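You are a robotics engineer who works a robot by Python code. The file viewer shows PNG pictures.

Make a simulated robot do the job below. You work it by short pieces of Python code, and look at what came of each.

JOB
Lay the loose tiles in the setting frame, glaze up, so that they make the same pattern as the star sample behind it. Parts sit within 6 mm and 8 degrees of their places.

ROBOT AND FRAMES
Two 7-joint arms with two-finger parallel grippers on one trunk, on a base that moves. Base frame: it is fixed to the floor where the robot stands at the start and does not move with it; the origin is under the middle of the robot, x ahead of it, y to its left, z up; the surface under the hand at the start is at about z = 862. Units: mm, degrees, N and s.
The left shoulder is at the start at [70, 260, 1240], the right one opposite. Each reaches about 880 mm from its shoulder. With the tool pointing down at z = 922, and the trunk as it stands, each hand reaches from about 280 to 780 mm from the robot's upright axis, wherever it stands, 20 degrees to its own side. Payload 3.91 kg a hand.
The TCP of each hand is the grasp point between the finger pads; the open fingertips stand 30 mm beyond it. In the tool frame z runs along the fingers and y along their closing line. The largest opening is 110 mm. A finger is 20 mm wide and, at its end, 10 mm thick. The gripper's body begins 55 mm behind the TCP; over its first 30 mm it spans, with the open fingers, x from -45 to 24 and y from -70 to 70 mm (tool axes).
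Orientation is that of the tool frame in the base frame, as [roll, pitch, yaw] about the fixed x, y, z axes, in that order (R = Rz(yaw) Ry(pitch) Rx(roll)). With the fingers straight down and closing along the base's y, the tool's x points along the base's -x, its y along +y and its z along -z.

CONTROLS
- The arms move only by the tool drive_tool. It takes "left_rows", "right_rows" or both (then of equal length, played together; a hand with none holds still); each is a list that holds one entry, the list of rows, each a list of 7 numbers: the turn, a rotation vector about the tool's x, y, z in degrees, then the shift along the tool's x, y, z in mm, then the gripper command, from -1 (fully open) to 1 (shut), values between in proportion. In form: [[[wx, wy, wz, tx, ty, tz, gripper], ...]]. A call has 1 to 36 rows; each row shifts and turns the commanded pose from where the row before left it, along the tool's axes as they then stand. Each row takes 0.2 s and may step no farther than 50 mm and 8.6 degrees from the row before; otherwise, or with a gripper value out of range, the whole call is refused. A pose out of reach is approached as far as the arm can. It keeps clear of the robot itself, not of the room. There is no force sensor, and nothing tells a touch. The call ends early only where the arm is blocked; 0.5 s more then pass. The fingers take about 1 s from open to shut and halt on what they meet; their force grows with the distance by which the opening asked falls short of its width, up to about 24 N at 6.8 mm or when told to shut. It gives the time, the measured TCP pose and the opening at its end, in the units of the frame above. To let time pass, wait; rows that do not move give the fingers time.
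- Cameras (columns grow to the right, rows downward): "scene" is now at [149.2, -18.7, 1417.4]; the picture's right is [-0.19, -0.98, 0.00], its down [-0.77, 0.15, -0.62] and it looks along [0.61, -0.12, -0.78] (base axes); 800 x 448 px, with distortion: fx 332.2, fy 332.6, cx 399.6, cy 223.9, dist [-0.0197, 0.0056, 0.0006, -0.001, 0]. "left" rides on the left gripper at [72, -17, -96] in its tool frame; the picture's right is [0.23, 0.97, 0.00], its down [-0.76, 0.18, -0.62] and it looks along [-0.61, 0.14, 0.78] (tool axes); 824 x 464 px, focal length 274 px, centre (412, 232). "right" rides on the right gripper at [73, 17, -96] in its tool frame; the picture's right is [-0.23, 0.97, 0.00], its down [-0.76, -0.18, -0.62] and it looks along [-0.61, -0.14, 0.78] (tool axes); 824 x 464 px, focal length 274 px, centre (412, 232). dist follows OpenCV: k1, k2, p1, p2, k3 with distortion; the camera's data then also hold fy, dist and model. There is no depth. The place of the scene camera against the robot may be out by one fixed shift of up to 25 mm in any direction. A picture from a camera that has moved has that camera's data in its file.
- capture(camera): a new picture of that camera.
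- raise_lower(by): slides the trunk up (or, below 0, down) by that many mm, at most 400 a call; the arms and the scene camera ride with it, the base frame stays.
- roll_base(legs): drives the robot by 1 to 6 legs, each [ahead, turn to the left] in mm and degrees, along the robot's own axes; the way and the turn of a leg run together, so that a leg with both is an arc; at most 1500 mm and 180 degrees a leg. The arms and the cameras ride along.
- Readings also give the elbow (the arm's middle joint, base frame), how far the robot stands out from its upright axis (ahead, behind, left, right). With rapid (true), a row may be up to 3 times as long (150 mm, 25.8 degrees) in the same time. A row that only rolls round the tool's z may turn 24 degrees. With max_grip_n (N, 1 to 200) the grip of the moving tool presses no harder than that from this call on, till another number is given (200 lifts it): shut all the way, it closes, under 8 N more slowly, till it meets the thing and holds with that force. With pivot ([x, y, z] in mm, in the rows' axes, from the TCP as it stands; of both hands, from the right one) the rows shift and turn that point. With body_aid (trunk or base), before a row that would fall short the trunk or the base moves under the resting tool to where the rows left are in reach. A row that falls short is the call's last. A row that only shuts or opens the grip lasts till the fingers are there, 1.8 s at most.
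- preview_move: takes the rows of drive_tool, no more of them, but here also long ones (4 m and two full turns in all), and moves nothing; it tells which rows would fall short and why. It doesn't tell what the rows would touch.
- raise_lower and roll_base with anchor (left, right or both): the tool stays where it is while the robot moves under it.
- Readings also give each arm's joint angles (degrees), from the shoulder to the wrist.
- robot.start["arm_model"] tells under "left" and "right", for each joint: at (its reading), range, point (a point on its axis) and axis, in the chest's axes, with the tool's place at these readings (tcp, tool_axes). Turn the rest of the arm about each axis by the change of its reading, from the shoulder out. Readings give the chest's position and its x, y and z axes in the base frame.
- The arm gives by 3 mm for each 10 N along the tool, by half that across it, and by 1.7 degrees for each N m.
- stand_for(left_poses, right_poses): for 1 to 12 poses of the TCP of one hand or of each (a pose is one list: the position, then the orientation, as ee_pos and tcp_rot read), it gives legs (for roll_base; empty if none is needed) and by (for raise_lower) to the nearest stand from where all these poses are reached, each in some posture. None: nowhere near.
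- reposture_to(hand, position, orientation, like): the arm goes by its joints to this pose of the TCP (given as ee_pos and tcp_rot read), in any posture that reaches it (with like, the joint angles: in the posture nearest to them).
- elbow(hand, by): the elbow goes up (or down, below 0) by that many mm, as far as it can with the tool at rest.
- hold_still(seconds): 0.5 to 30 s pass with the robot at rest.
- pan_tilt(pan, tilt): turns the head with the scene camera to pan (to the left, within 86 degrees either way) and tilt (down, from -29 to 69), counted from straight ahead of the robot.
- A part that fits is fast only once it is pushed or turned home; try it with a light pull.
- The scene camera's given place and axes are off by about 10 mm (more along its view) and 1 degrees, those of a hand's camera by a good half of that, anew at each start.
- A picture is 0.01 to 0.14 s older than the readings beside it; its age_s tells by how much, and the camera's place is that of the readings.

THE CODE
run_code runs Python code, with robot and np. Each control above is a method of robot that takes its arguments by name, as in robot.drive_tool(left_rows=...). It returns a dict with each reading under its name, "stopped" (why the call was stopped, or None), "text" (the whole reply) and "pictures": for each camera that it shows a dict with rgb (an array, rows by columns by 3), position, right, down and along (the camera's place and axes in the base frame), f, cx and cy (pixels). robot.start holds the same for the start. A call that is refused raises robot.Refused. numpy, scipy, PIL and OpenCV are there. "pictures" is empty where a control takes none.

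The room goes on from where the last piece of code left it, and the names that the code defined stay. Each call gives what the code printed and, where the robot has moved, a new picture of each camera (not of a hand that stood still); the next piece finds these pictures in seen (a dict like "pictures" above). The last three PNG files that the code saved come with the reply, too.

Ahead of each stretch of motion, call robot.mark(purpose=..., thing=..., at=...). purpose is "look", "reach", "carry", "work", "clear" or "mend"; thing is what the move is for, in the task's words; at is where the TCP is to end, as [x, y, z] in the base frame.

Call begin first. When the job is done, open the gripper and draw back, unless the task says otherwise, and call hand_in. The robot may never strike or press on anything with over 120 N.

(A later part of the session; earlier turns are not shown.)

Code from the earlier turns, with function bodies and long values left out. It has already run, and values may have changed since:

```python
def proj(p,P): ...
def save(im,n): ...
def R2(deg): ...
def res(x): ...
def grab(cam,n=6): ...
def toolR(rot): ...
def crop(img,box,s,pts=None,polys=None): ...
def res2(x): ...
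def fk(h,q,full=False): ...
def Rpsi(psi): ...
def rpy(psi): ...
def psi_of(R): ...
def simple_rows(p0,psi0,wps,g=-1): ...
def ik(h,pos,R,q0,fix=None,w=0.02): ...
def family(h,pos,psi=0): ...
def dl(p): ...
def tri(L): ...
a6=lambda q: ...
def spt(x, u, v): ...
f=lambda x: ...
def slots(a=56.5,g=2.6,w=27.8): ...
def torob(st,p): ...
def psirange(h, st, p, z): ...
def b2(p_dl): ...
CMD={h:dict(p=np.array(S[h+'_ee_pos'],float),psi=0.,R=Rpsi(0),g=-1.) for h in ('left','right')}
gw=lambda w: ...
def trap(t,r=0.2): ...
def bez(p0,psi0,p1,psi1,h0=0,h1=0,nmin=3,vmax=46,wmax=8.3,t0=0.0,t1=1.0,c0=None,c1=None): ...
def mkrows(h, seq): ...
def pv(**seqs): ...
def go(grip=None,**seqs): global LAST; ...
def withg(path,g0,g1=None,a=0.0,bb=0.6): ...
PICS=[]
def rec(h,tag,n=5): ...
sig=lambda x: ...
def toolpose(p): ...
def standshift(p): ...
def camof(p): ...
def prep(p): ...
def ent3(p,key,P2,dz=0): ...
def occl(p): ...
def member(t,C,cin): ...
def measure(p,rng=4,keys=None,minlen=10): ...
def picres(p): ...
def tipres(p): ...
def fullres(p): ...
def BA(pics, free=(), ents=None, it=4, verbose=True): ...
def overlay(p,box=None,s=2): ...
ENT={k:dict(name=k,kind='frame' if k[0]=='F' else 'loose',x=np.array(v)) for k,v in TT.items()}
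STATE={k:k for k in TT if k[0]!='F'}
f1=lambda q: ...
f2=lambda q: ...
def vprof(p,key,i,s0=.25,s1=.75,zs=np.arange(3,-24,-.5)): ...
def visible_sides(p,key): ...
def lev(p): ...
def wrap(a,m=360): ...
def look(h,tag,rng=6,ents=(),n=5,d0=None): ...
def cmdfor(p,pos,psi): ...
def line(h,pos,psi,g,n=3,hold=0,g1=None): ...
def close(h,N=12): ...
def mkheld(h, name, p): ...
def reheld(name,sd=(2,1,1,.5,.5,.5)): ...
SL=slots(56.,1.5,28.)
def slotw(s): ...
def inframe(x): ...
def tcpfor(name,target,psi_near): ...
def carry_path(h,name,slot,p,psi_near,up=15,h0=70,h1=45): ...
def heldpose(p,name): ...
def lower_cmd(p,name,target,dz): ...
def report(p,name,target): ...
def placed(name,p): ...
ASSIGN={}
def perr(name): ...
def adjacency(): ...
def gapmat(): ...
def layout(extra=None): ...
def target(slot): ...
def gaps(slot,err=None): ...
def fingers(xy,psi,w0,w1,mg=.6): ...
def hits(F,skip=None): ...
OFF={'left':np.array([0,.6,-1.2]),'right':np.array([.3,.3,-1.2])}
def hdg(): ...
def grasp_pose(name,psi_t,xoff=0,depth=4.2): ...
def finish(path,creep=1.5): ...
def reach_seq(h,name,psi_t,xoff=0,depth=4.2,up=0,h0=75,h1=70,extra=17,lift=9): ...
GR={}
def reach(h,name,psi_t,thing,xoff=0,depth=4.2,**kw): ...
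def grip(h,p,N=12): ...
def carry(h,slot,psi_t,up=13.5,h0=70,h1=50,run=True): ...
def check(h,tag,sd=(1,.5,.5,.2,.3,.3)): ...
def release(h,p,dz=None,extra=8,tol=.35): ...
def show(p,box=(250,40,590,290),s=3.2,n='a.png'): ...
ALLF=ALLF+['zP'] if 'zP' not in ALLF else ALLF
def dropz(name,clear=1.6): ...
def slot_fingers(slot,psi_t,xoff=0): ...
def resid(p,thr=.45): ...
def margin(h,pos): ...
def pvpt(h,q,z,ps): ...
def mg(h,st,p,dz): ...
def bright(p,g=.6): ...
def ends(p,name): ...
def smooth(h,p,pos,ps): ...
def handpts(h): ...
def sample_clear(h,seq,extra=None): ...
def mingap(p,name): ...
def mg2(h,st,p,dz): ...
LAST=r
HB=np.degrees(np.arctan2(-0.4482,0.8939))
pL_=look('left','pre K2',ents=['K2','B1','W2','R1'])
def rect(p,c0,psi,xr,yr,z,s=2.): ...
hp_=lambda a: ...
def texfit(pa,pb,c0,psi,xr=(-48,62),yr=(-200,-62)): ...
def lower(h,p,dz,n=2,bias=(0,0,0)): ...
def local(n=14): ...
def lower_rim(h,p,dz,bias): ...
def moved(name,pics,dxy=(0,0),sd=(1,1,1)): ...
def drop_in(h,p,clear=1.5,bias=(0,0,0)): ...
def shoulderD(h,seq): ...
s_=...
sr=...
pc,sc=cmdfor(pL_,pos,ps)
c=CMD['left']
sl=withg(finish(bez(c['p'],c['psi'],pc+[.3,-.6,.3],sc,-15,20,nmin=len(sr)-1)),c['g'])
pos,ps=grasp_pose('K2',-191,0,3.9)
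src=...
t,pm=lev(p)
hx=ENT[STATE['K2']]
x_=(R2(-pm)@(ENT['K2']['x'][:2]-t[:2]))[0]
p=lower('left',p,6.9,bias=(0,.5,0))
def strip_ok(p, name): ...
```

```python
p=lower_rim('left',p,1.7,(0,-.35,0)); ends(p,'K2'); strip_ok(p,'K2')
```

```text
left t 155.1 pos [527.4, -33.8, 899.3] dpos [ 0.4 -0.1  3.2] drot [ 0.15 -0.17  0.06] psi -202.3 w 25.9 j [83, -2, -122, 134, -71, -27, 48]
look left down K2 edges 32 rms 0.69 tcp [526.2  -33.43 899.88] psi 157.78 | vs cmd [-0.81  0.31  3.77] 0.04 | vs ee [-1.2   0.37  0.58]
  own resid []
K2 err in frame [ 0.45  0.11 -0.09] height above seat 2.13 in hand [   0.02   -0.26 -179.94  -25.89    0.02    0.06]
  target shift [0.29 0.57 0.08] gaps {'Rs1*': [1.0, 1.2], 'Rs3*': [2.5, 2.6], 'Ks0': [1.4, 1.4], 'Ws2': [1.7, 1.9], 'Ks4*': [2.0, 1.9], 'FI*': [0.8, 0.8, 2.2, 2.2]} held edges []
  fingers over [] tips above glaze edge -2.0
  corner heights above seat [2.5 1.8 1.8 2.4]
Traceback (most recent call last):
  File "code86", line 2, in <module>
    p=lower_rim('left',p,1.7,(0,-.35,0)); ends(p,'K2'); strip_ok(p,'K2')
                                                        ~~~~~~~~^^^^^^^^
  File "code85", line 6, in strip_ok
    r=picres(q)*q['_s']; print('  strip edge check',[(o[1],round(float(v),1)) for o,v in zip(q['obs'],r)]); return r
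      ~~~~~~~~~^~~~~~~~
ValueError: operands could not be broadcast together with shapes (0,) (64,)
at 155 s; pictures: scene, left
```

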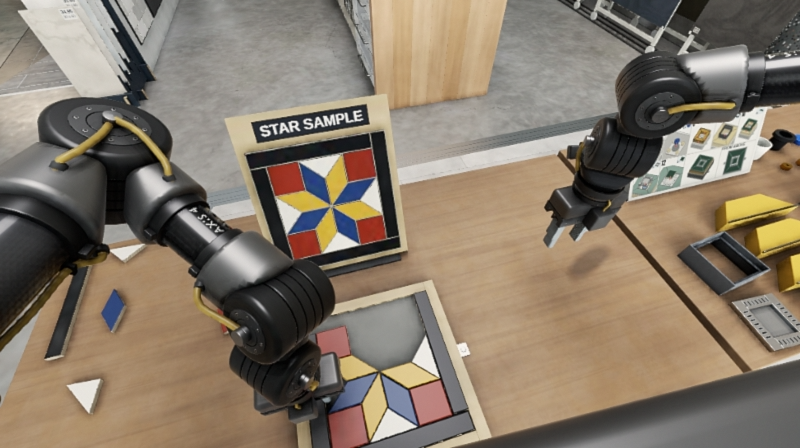

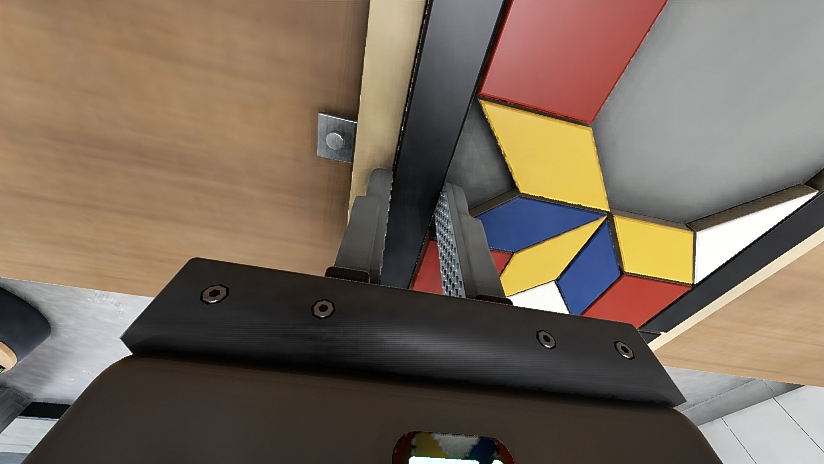

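```python
p=release('left',p,1.0,bias=(-.7,.5,0)); resid(p,1.8); save(overlay(bright(p,.75),(300,0,660,310),3),'a.png')
```

```text
left t 156.2 pos [526.6, -34.1, 896.8] dpos [ 0.2 -1.3  1.6] drot [ 0.09 -0.04  0.03] psi -202.2 w 33.8 j [83, -2, -123, 134, -71, -27, 47]
look left open K2 edges 34 rms 0.68 tcp [525.35 -32.7  898.2 ] psi 157.79 | vs cmd [-1.06  0.1   2.99] 0.02 | vs ee [-1.25  1.4   1.4 ]
  PLACED K2 Ks2 [-0.35  0.82  0.24] gaps {'Rs1*': [1.6, 1.6], 'Rs3*': [2.5, 2.4], 'Ks0': [2.4, 2.3], 'Ws2': [1.8, 1.9], 'Ks4*': [1.6, 1.7], 'FI*': [0.2, 1.1, 1.0, 1.2]} edges [2] own rms 0.38
[('B4p', 1, 1.9)]
at 156 s; pictures: scene, left, a.png
```

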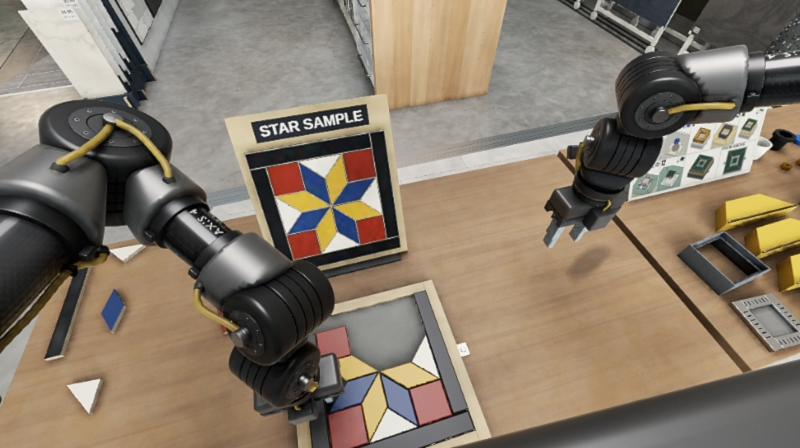

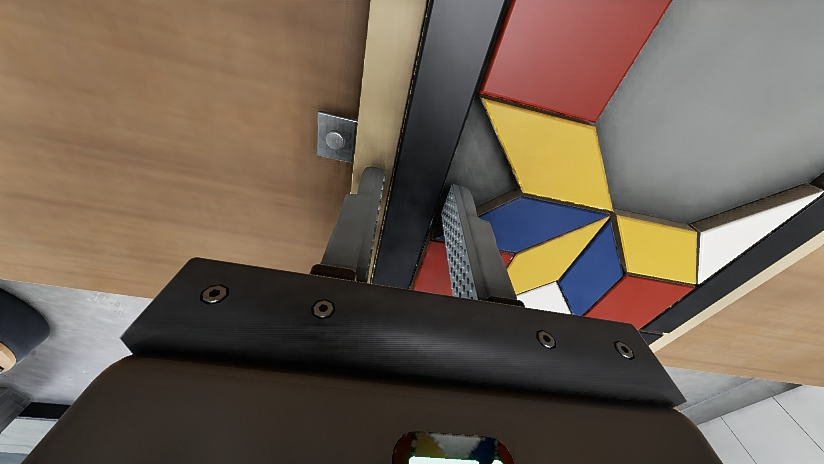

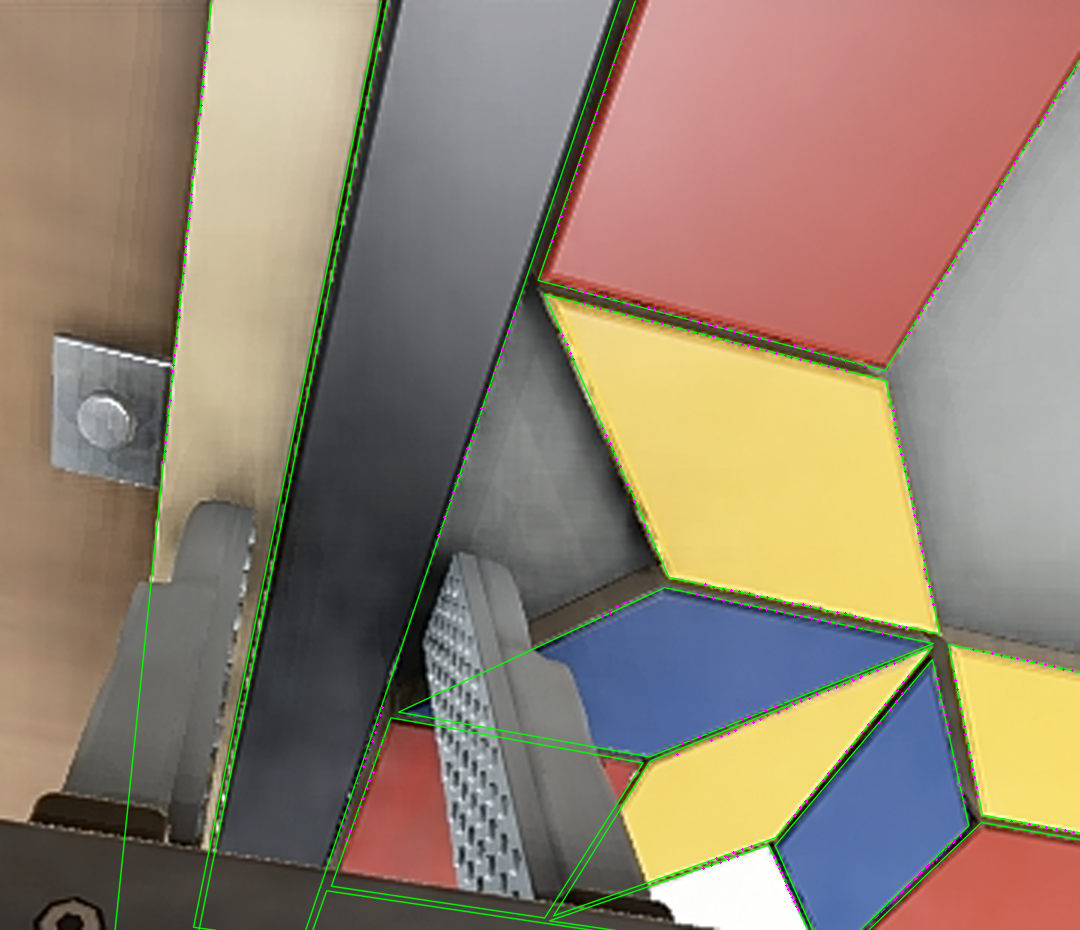

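```python
OFF['left']=np.array([-1.8,2.,2.7])
p=reach('left','K1',-179,'black border strip',depth=3.9,h0=50,h1=65)
local(); p=grip('left',p,18); local(); resid(p,.8)
t,pm=lev(p); hx=ENT[STATE['K1']]; x_=(R2(-pm)@(ENT['K1']['x'][:2]-t[:2]))[0]; print(x_,hx['x']); hx['pri'][0][0]=x_; hx['x'][0]=x_
show(p,(0,0,824,310),1.6)
OFF['left']=np.array([-1.1,.3,3.1])
for bw in ((0,0),(-100,-20),(-160,-20)): print(carry('left','Ks0',-90,up=14,h0=60,h1=50,bow=bw,t0=.15,lift=8,dry=True))
```

```text
K1 grasp at [980.91 270.26 885.96] psi -201.3 finger hits []
  sample clearance 125.6 wrist-shoulder (308, 602)
left t 161.1 pos [981.6, 270.4, 886.5] dpos [-1.1  2.1  3.2] drot [-0.13 -0.06 -0.1 ] psi -201.3 w 43.4 j [85, 52, -122, 60, -57, 14, -71]
look left at K1 edges 23 rms 0.44 tcp [981.42 271.41 886.16] psi 158.64 | vs cmd [-1.29  3.16  2.9 ] -0.05 | vs ee [-0.18  1.01 -0.34]
  to do (hand axes) [ 0.06  1.53 -0.2   0.15]
left t 162.3 pos [982.1, 270.3, 886.3] dpos [-0.6  2.   3. ] drot [-0.13 -0.06  0.4 ] psi -201.3 w 26.0 j [85, 51, -122, 60, -57, 14, -70]
  held [   0.88   -0.23 -180.19  -26.45   -0.05   -0.08] edges [0, 2] rms 0.47 vs cmd [-0.43  3.23  3.01]
[('K2p', 2, 1.6), ('K2p', 2, 1.6), ('R2p', 1, -0.9), ('R2p', 1, -1.1), ('R2p', 2, 0.9)]
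0.7544604080989828 [   0.88   -0.23 -180.19  -26.45   -0.06   -0.08]
  sample clearance 35.5 wrist-shoulder (411, 599)
(25, 'every row is in reach')
  sample clearance 57.9 wrist-shoulder (389, 599)
(24, 'every row is in reach')
  sample clearance 69.8 wrist-shoulder (372, 599)
(23, 'every row is in reach')
at 162 s; pictures: scene, left, a.png
```

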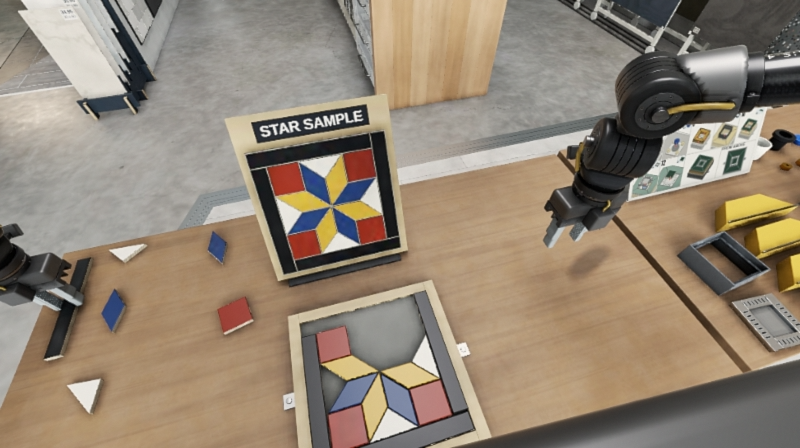

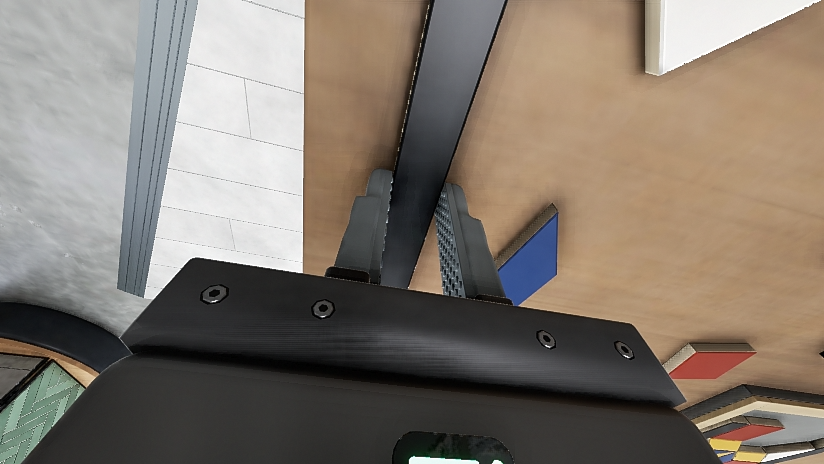

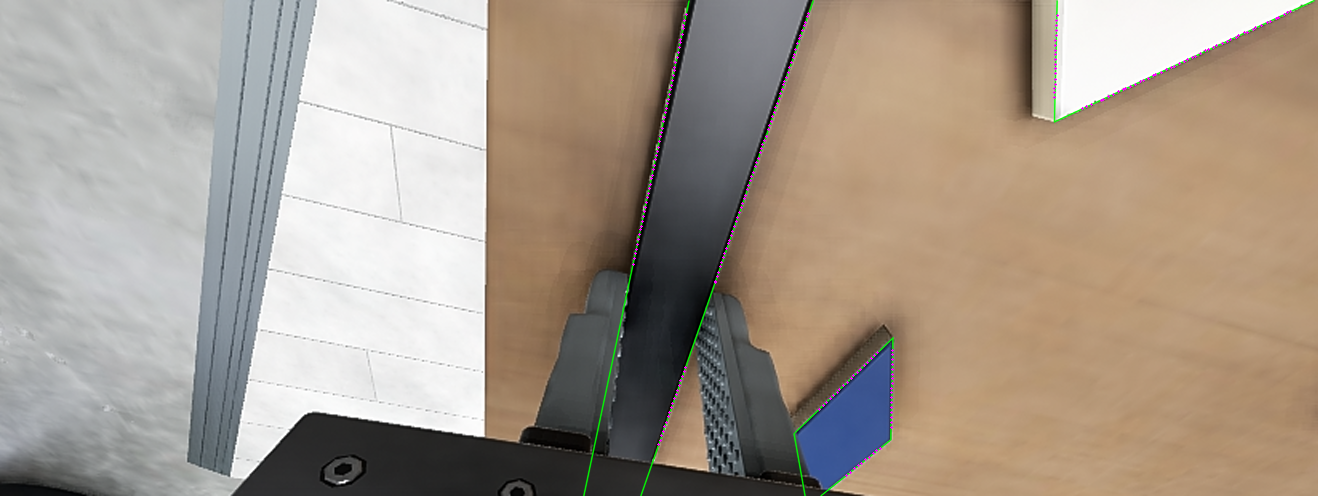

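```python
p=carry('left','Ks0',-90,up=14,h0=60,h1=50,bow=(-100,-20),t0=.15,lift=8); resid(p,1.2); ends(p,'K1')
q=grab('right',8); q.update(cam='right',tag='aux',ee=np.array(LAST['right_ee_pos']),rot=toolR(LAST['right_tcp_rot']),w=LAST['right_width'],cmd=dict(CMD['right'])); prep(q)
for r_ in (5,2): measure(q,r_,keys=['FO','FI',STATE['K3'],STATE['W4'],STATE['Y4']]); BA([q],ents=[],verbose=False)
V=ent3(p,STATE['K1'],None); uv=proj(camof(q),V); print(uv)
im=crop(q['rgb'],(0,130,200,290),5,None,[uv,proj(camof(q),ent3(q,STATE['K3'],None))])
save(im,'b.png'); save(overlay(bright(p,.75),(0,0,700,330),1.9),'a.png')
```

```text
sample clearance 57.9 wrist-shoulder (389, 599)
left t 167.4 pos [605.9, -168.5, 911.9] dpos [0.3 0.8 2.7] drot [-0.22 -0.02  0.04] psi -111.9 w 26.0 j [86, -2, -113, 104, -68, -10, 109]
look left hover K1 edges 39 rms 0.73 tcp [ 606.19 -169.21  912.59] psi -111.99 | vs cmd [0.62 0.05 3.4 ] -0.05 | vs ee [ 0.29 -0.71  0.69]
  own resid []
K1 err in frame [ 1.79  0.33 -0.06] height above seat 14.30 in hand [   0.75   -0.23 -180.19  -26.45   -0.06   -0.08]
  target shift [ 0.5  -0.81  0.03] gaps {'Rs1*': [3.4, 3.7], 'Rs7': [2.1, 2.0], 'Ws0': [1.9, 2.0], 'Ks2*': [4.2, 4.1], 'Ks6*': [2.6, 2.7], 'FI*': [-0.8, -0.9, 1.9, 1.9]} held edges []
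  fingers over [] tips above glaze edge 10.7
[('Y2p', 3, -2.4), ('Y2p', 3, -2.3), ('R3p', 2, 2.9), ('K3pm', 0, 1.6), ('K3pm', 0, 1.6), ('K4p', 0, 1.5)]
  corner heights above seat [13.7 14.8 14.9 13.8]
[[ -68.17  262.67]
 [ 101.44  223.61]
 [  71.64  198.94]
 [-104.47  243.73]]
at 167 s; pictures: scene, left, b.png, a.png
```

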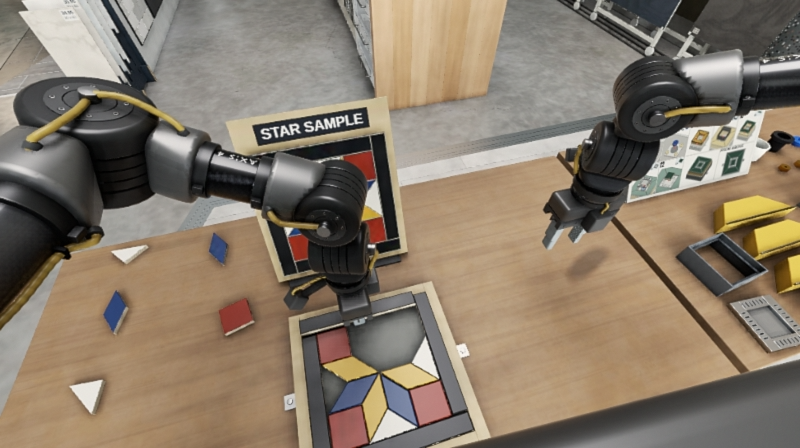

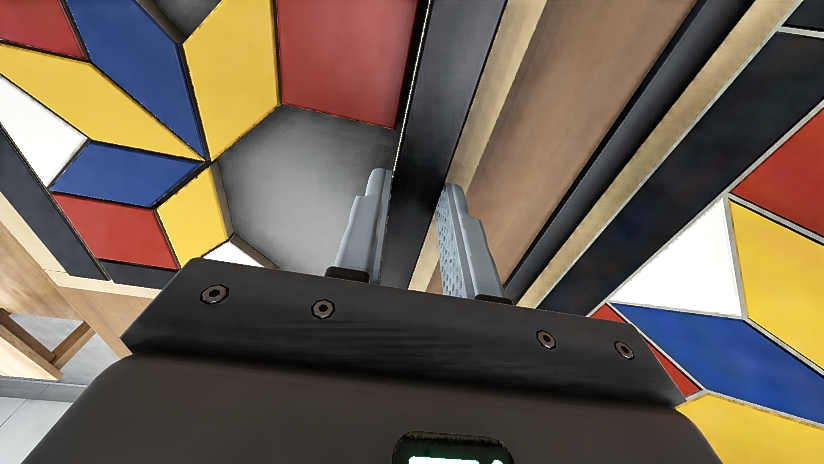

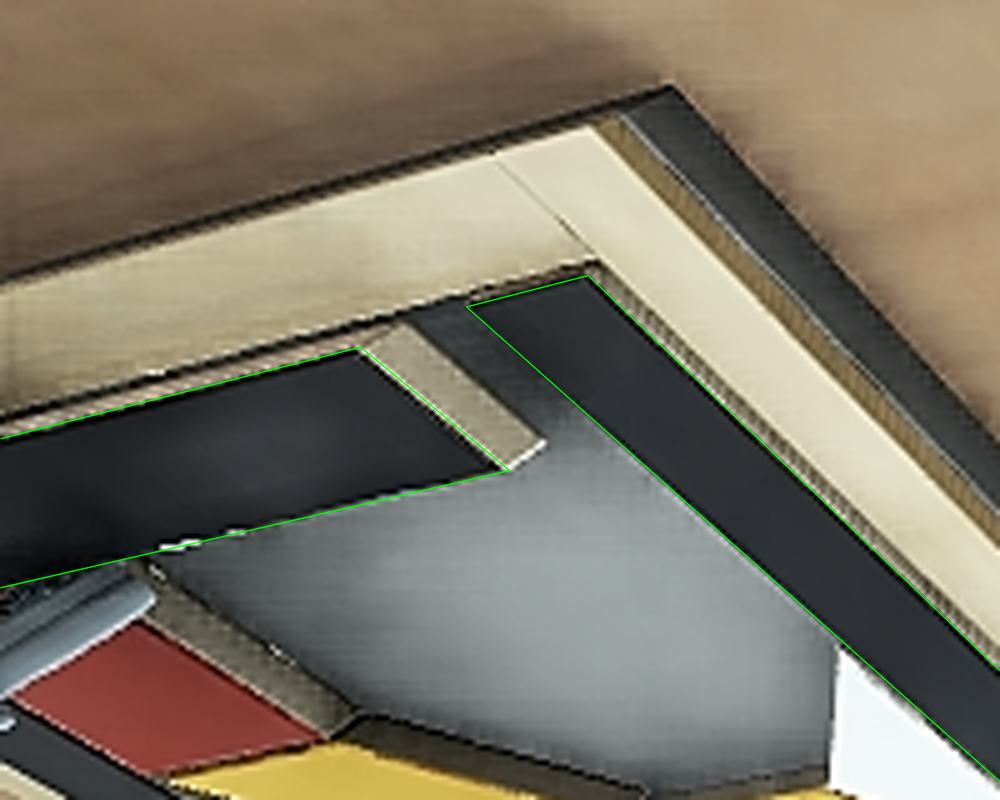

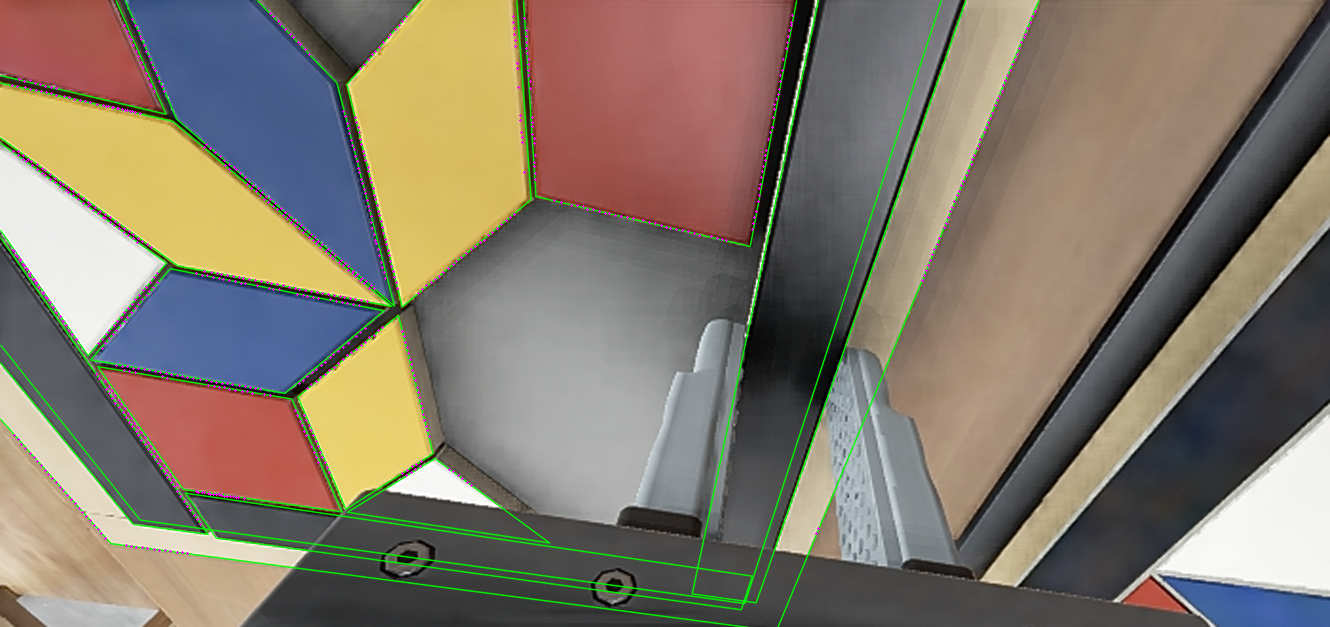

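```python
p=lower('left',p,6.9,bias=(0,-.3,0)); ends(p,'K1')
```

```text
left t 168.4 pos [602.1, -168.3, 904.2] dpos [-1.6  0.9  2.4] drot [-0.22 -0.02 -0.02] psi -111.9 w 26.0 j [85, -2, -114, 103, -68, -11, 109]
look left down K1 edges 35 rms 0.80 tcp [ 603.41 -169.33  904.53] psi -111.96 | vs cmd [-0.27 -0.16  2.73] -0.08 | vs ee [ 1.31 -1.03  0.33]
  own resid []
K1 err in frame [-0.75 -0.84 -0.03] height above seat 6.22 in hand [   0.75   -0.23 -180.19  -26.45   -0.06   -0.08]
  target shift [ 0.5  -0.81  0.03] gaps {'Rs1*': [0.8, 1.1], 'Rs7': [1.3, 1.1], 'Ws0': [1.3, 1.3], 'Ks2*': [1.6, 1.5], 'Ks6*': [1.5, 1.5], 'FI*': [1.7, 1.7, 3.1, 3.1]} held edges []
  fingers over [] tips above glaze edge 2.7
  corner heights above seat [5.6 6.8 6.8 5.7]
at 168 s; pictures: scene, left
```

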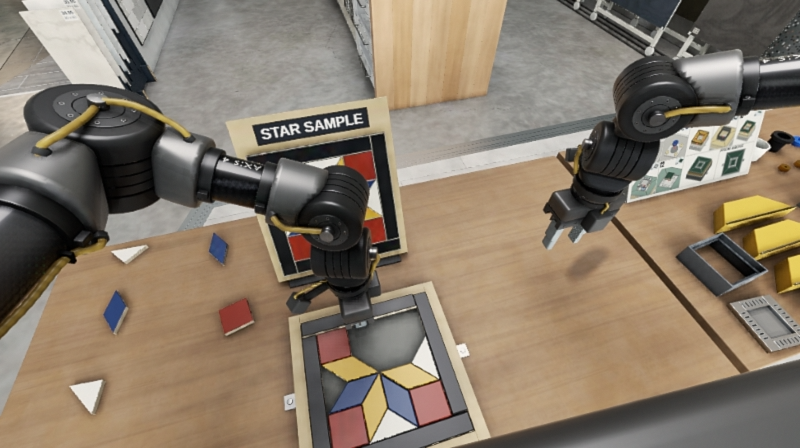

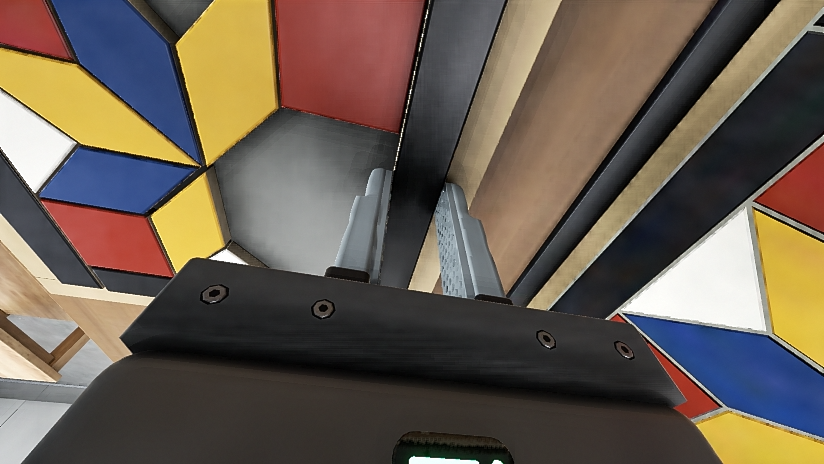

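```python
c=CMD['left']; mv=lambda d,l,z:(c['p']+np.r_[b2((d,l)),z],c['psi'],1.)
go(left=[mv(0,0,-2.8),mv(.3,.2,-4.3),mv(1.2,.3,-5.0),mv(1.3,.3,-5.0)])
p=check('left','down'); ends(p,'K1')
e,hz=report(p,'K1',SL['Ks0'])
if hz<2.4 and e[0]>.5:
    p=release('left',p,None,tol=5,ztol=5); save(overlay(bright(p,.75),(200,0,660,310),2.6),'a.png')
```

```text
left t 169.3 pos [605.2, -168.1, 899.6] dpos [0.2 1.3 2.8] drot [-0.22 -0.02 -0.02] psi -111.9 w 26.0 j [84, -2, -114, 102, -67, -11, 108]
look left down K1 edges 35 rms 0.74 tcp [ 604.81 -169.28  899.92] psi -111.96 | vs cmd [-0.19  0.1   3.12] -0.08 | vs ee [-0.39 -1.18  0.32]
  own resid []
K1 err in frame [ 0.56 -0.28 -0.02] height above seat 1.61 in hand [   0.75   -0.23 -180.19  -26.45   -0.06   -0.08]
  target shift [ 0.51 -0.81  0.03] gaps {'Rs1*': [2.1, 2.3], 'Rs7': [1.7, 1.6], 'Ws0': [1.6, 1.6], 'Ks2*': [2.9, 2.8], 'Ks6*': [2.0, 2.1], 'FI*': [0.4, 0.4, 2.5, 2.6]} held edges []
  fingers over [] tips above glaze edge -1.9
  corner heights above seat [0.9 2.2 2.3 1. ]
K1 err in frame [ 1.07 -1.1   0.01] height above seat 1.61 in hand [   0.75   -0.23 -180.19  -26.45   -0.06   -0.08]
left t 169.9 pos [604.2, -169.9, 898.1] dpos [-0.8 -0.5  1.3] drot [ 0.24 -0.2  -0.12] psi -111.9 w 33.9 j [84, -3, -114, 102, -68, -11, 109]
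look left open K1 edges 37 rms 0.81 tcp [ 604.62 -169.86  899.73] psi -111.99 | vs cmd [-0.38 -0.47  2.93] -0.11 | vs ee [0.42 0.04 1.63]
  PLACED K1 Ks0 [ 1.24 -1.48 -0.01] gaps {'Rs1*': [2.3, 2.5], 'Rs7': [1.7, 1.6], 'Ws0': [1.6, 1.7], 'Ks2*': [3.1, 3.0], 'Ks6*': [1.6, 1.7], 'FI*': [0.2, 0.2, 2.9, 2.9]} edges [0] own rms 0.20
at 170 s; pictures: scene, left, a.png
```

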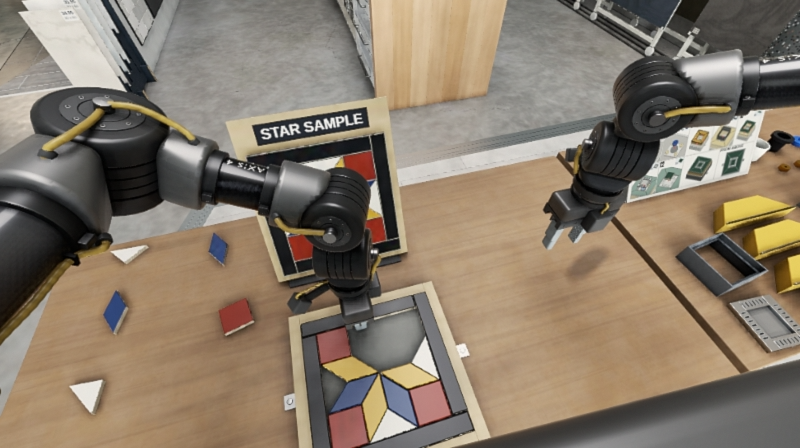

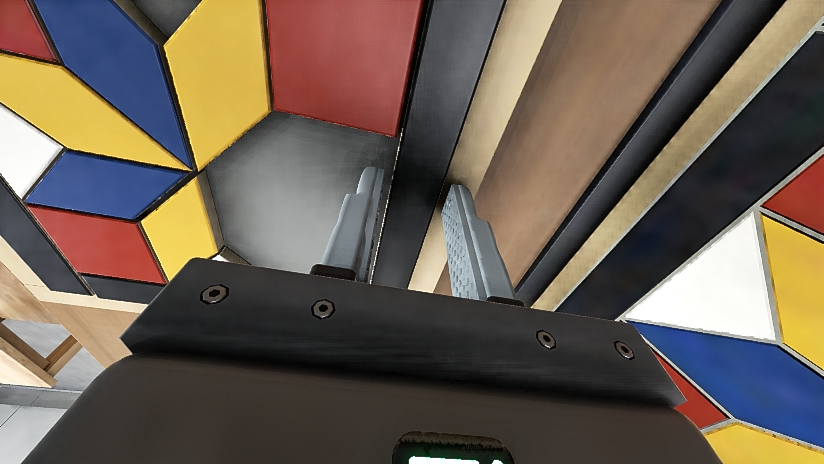

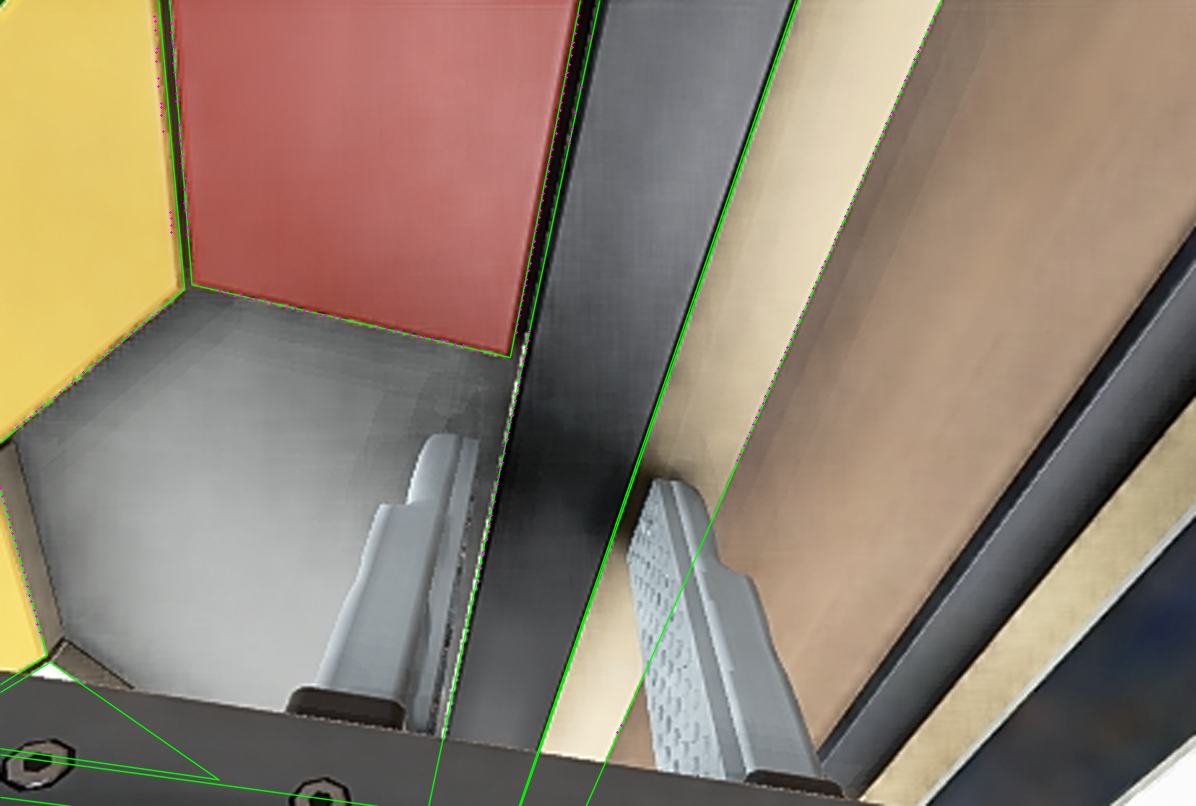

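```python
import inspect
print(CMD,OFF)
for n in ASSIGN: print(n,ASSIGN[n],perr(n))
print({k:v for k,v in SL.items()})
```

```text
{'left': {'p': array([ 605.  , -169.38,  896.8 ]), 'psi': np.float64(-111.87934153554637), 'g': 0.3727272727272727, 'R': array([[ 0.37,  0.93,  0.  ],
       [ 0.93, -0.37,  0.  ],
       [ 0.  ,  0.  , -1.  ]])}, 'right': {'p': array([ 450.01, -539.25,  990.  ]), 'psi': -202.57968759876917, 'g': 0.16727272727272735, 'R': array([[ 0.92, -0.38,  0.  ],
       [-0.38, -0.92,  0.  ],
       [ 0.  ,  0.  , -1.  ]])}} {'left': array([-1.1,  0.3,  3.1]), 'right': array([2. , 1. , 1.7])}
R3 Rs3 [-0.39 -0.36  0.16]
Y3 Ys3 [ 0.33 -0.08  0.81]
Y2 Ys1 [0.65 0.25 0.45]
B3 Bs2 [ 0.06 -0.16  0.38]
K4 Ks4 [-0.54  0.25  0.15]
Y4 Ys5 [0.94 0.54 0.12]
R4 Rs5 [ 0.25 -0.71  0.53]
B4 Bs4 [-1.66 -0.05  0.19]
W3 Ws4 [-0.66  0.58  0.45]
R2 Rs1 [0.37 1.09 0.21]
K3 Ks6 [ 0.38 -1.54 -0.06]
W4 Ws6 [ 0.33 -0.44 -0.52]
K2 Ks2 [-0.28  0.8   0.27]
K1 Ks0 [ 1.24 -1.48 -0.01]
{'Bs0': array([47.8, 19.8, 22.5]), 'Ys1': array([19.8, 47.8, 67.5]), 'Bs2': array([-19.8,  47.8, 112.5]), 'Ys3': array([-47.8,  19.8, 157.5]), 'Bs4': array([-47.8, -19.8, 202.5]), 'Ys5': array([-19.8, -47.8, 247.5]), 'Bs6': array([ 19.8, -47.8, 292.5]), 'Ys7': array([ 47.8, -19.8, 337.5]), 'Rs1': array([67.6, 67.6,  0. ]), 'Rs3': array([-67.6,  67.6,   0. ]), 'Rs5': array([-67.6, -67.6,   0. ]), 'Rs7': array([ 67.6, -67.6,   0. ]), 'Ws0': array([75.95,  0.  , 90.  ]), 'Ks0': array([109.6,  14. ,  90. ]), 'Ws2': array([  0.  ,  75.95, 180.  ]), 'Ks2': array([-14. , 109.6, 180. ]), 'Ws4': array([-75.95,   0.  , 270.  ]), 'Ks4': array([-109.6,  -14. ,  270. ]), 'Ws6': array([ -0.  , -75.95, 360.  ]), 'Ks6': array([  14. , -109.6,  360. ])}
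at 170 s; pictures: none, as the robot has not moved
```

```python
from PIL import Image
for c in ('scene','left','right'):
    r=robot.capture(camera=c); im=r['pictures'][c]['rgb']
    Image.fromarray(im).resize((im.shape[1]*2,im.shape[0]*2),Image.LANCZOS).save(f'{c}_now.png')
```

```text
at 170 s; pictures: scene_now.png, left_now.png, right_now.png
```

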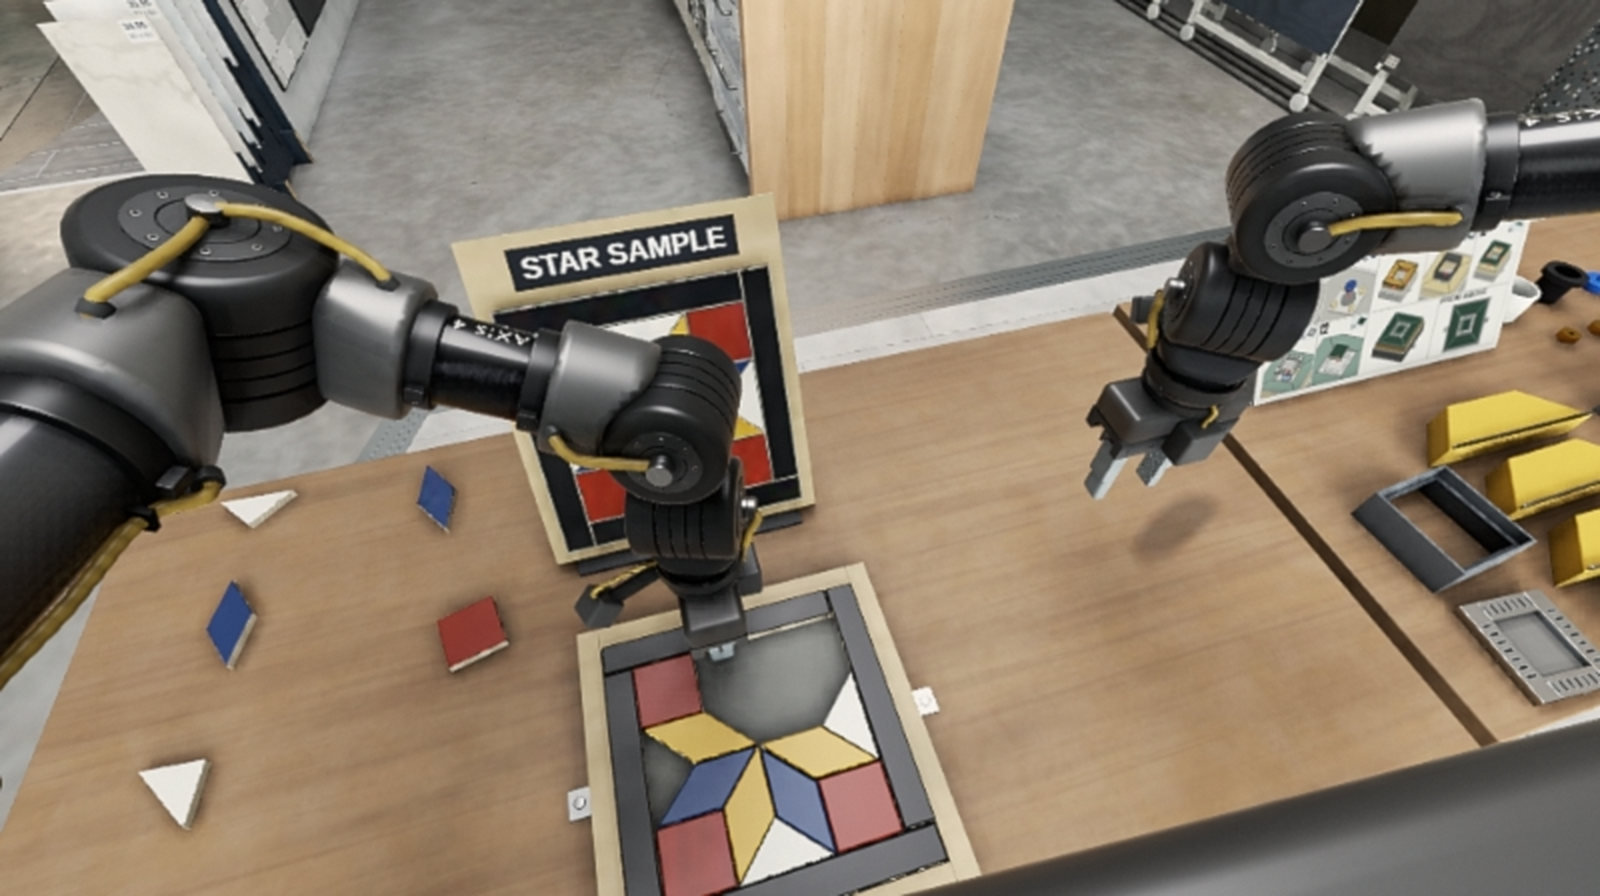

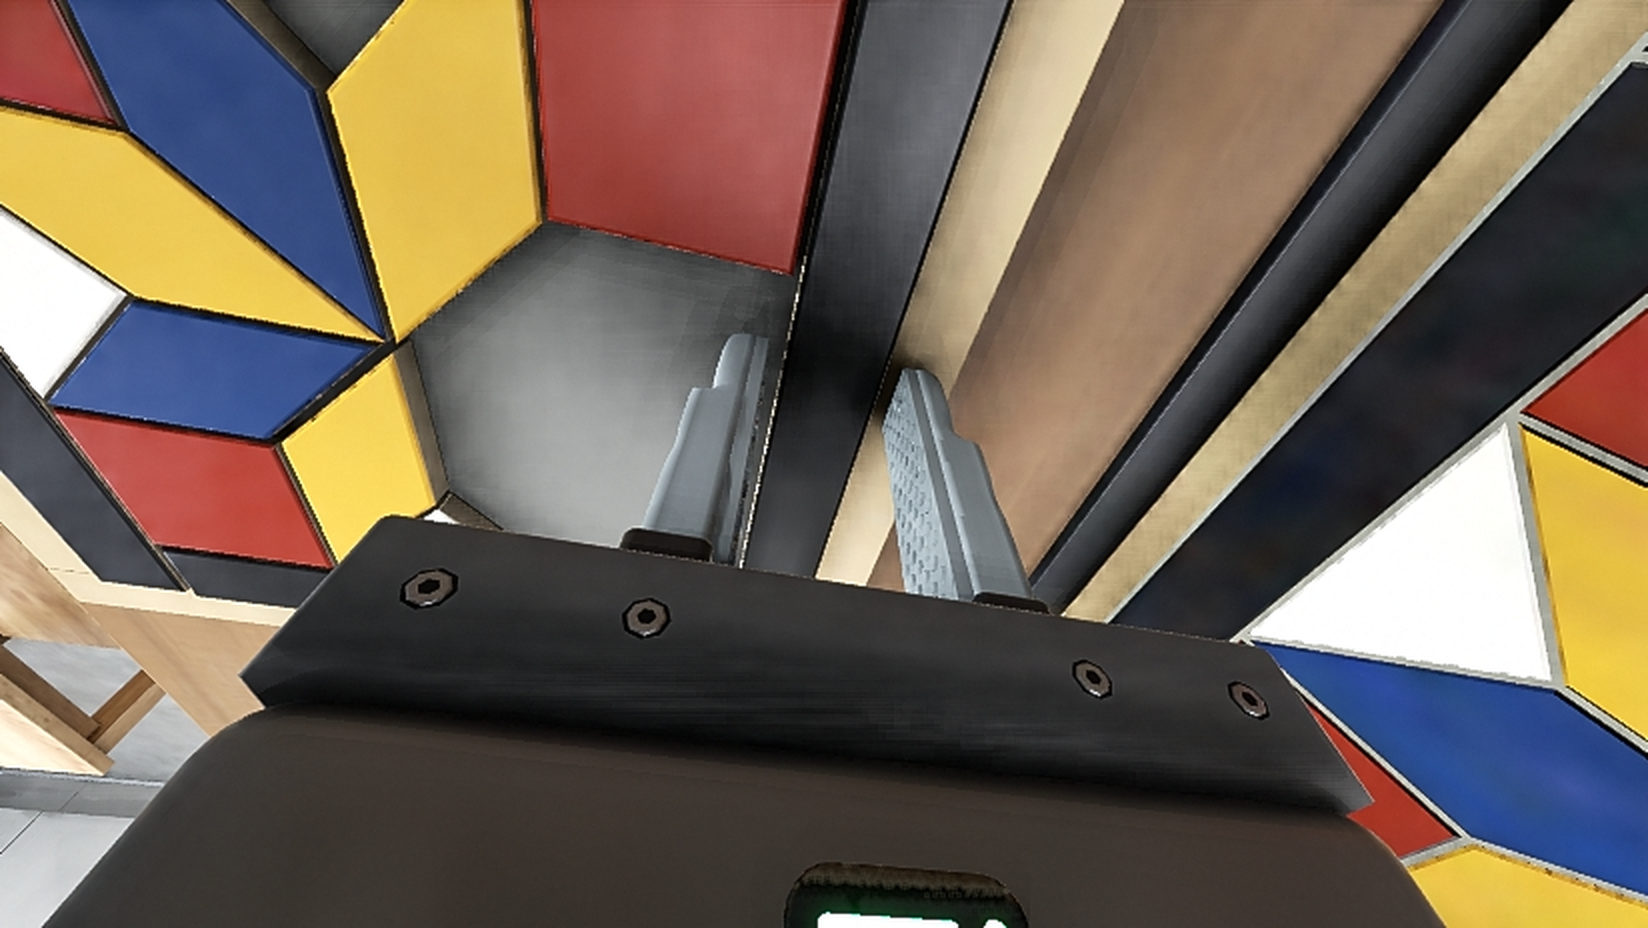

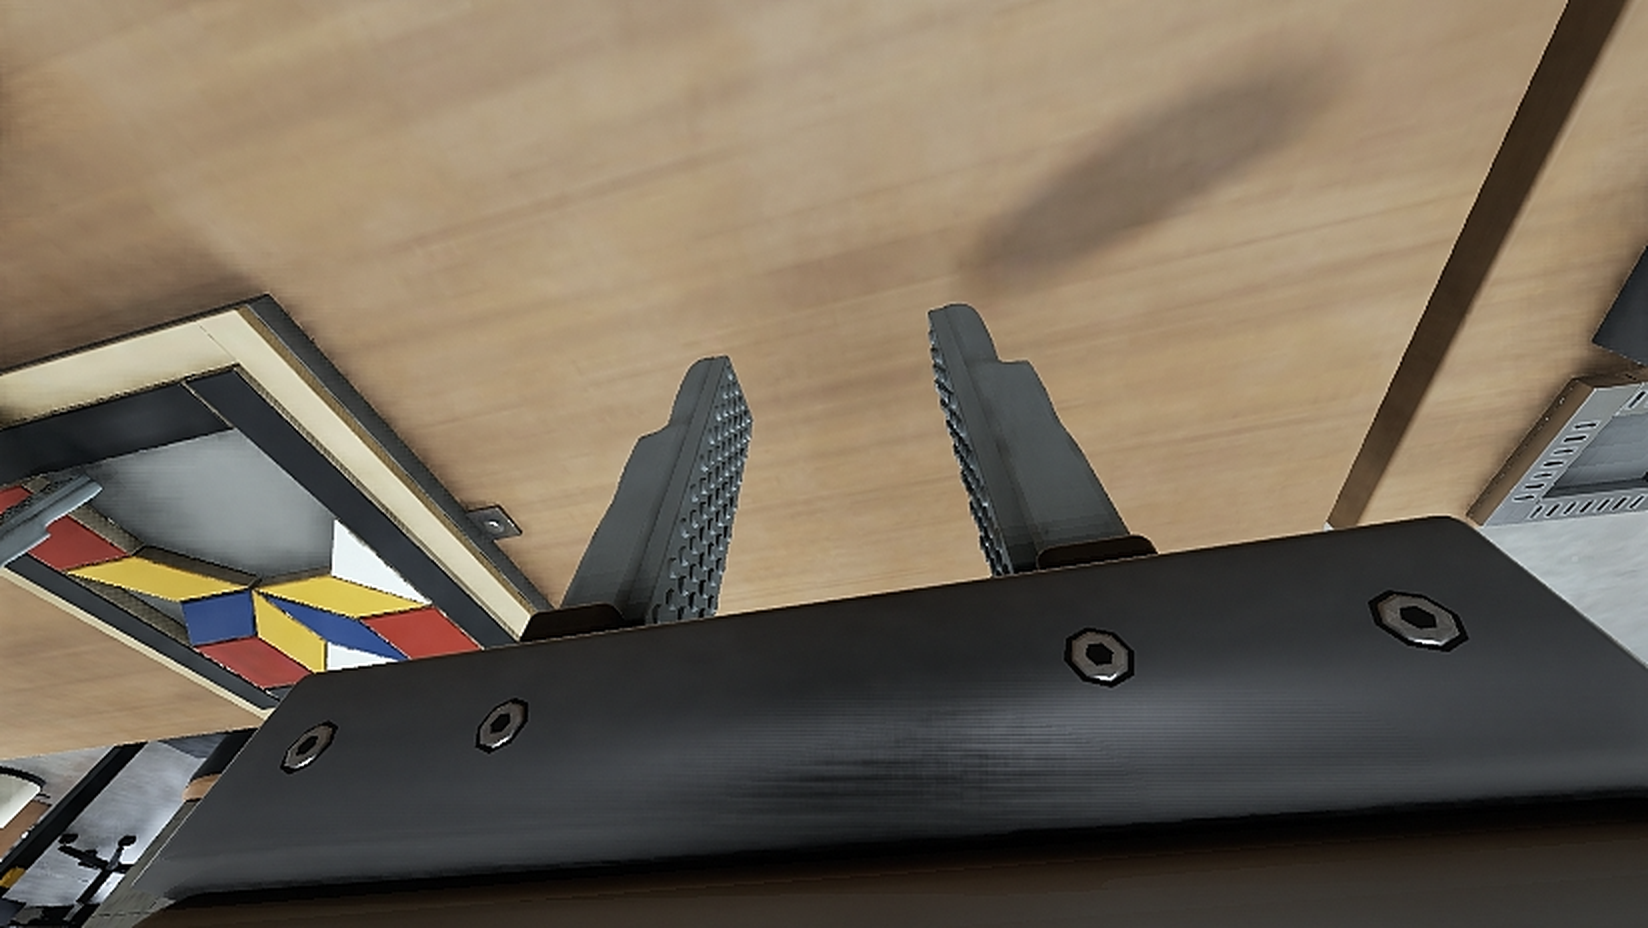

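```python
for n in ['R1','Y1','B1','B2','W1','W2']:
    x=ENT[STATE[n]]['x']; print(n,dl(x[:2]),wrap(x[2]-hdg()))
X,g,done=layout()
for s in ['Rs7','Ys7','Bs6','Bs0','Ws0','Ws2']: print(s,X[s],gaps(s))
for s,pss in [('Rs7',(-90,-180)),('Ys7',(-45,-180,-225,0)),('Bs6',(-90,-45,-225,-270)),('Bs0',(-180,-135,0)),('Ws0',(-90,-270)),('Ws2',(-180,))]:
    print(s,[(ps,slot_fingers(s,ps)) for ps in pss])
s=reach_seq('left','R1',-76,depth=4.0,h0=60,h1=60); print(len(s),pv(left=s),sample_clear('left',s),shoulderD('left',s))
```

```text
R1 [694.07 302.5 ] 14.223701334676718
Y1 [461.47 588.67] 9.741365875839705
B1 [769.2 534.5] 9.276392559234552
B2 [870.65 343.83] 14.392028999438793
W1 [905.5  539.71] 87.53173083548546
W2 [621.63 539.02] -139.55444432494335
Rs7 [ 1.05 -0.99 -0.14] {'Bs6': [1.7, 1.6], 'Ys7': [2.1, 2.0], 'Ks0*': [1.7, 1.6], 'Ks6*': [2.1, 2.1]}
Ys7 [ 1.03 -0.35 -0.22] {'Bs0': [1.8, 2.3], 'Bs6': [1.8, 1.7], 'Rs7': [2.1, 2.0], 'Ws0': [1.9, 1.7]}
Bs6 [ 0.97 -0.69 -0.26] {'Ys5*': [1.5, 1.8], 'Ys7': [1.8, 1.7], 'Rs7': [1.7, 1.6], 'Ws6*': [1.7, 1.9]}
Bs0 [1.23 0.4  0.33] {'Ys1*': [1.8, 1.7], 'Ys7': [1.8, 2.3], 'Rs1*': [2.0, 2.1], 'Ws0': [1.7, 2.0]}
Ws0 [ 1.09 -0.06  0.02] {'Bs0': [1.7, 2.0], 'Ys7': [1.9, 1.7], 'Ks0*': [1.6, 1.7]}
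Ws2 [0.05 0.5  0.31] {'Ys1*': [2.0, 2.1], 'Bs2*': [2.0, 2.0], 'Ks2*': [1.8, 1.9]}
Rs7 [(-90, ['K1']), (-180, ['K3'])]
Ys7 [(-45, []), (-180, []), (-225, []), (0, [])]
Bs6 [(-90, ['Y4', 'W4']), (-45, ['Y4', 'W4']), (-225, ['Y4', 'W4']), (-270, ['Y4', 'W4'])]
Bs0 [(-180, ['Y2', 'R2']), (-135, ['Y2', 'R2']), (0, ['Y2', 'R2'])]
Ws0 [(-90, ['K1']), (-270, ['K1'])]
Ws2 [(-180, ['K2', 'B3', 'Y2'])]
R1 grasp at [756.89  18.75 885.86] psi -97.9 finger hits []
12 every row is in reach 36.9 (413, 461)
at 170 s; pictures: scene
```

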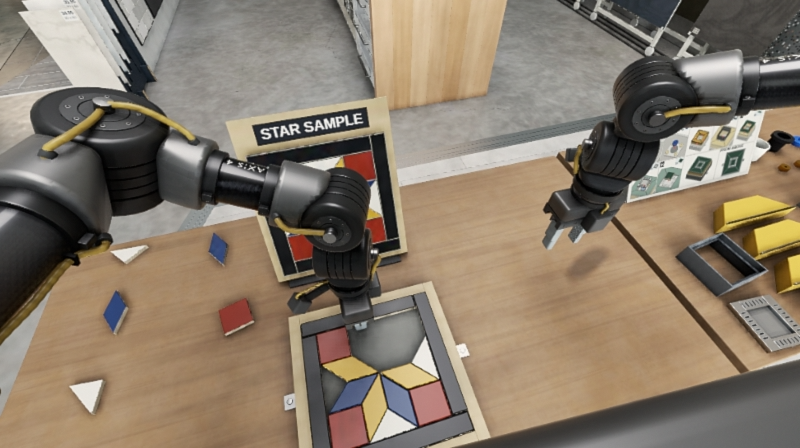

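```python
for q in PICS:
    if q['cam']=='left' and q['tag'].startswith('at '): t,ps=lev(q); print(q['tag'],dl(t[:2]).round(),round(ps-hdg()),t-q['cmd']['p'])
OFF['left']=np.array([-1.3,1.3,3.0])
p=reach('left','R1',-76,'red square tile',depth=4.0,h0=60,h1=60); show(p)
```

```text
at Y3 [397. 473.] -101 [-1.56  0.2   0.32]
at Y2 [506. 456.] -87 [-0.22  1.92 -1.23]
at B3 [590. 311.] -21 [0.61 1.06 0.26]
at R2 [428. 365.] -90 [ 0.57 -0.6  -1.03]
at K2 [729. 435.] 169 [-1.41  2.41  2.9 ]
at K1 [807. 621.] 181 [-1.07  3.32  3.23]
R1 grasp at [756.89  18.75 885.86] psi -97.9 finger hits []
  sample clearance 36.3 wrist-shoulder (413, 461)
left t 172.7 pos [758.1, 16.9, 887.5] dpos [-0.1 -0.6  4.6] drot [ 0.27 -0.24  0.33] psi -97.9 w 71.3 j [85, 33, -117, 109, -63, -13, 93]
look left at R1 edges 27 rms 0.50 tcp [757.88  17.09 886.08] psi -97.70 | vs cmd [-0.31 -0.36  3.22] 0.23 | vs ee [-0.22  0.19 -1.42]
  to do (hand axes) [-1.43 -0.94 -0.22 -0.18]
at 173 s; pictures: scene, left, a.png
```

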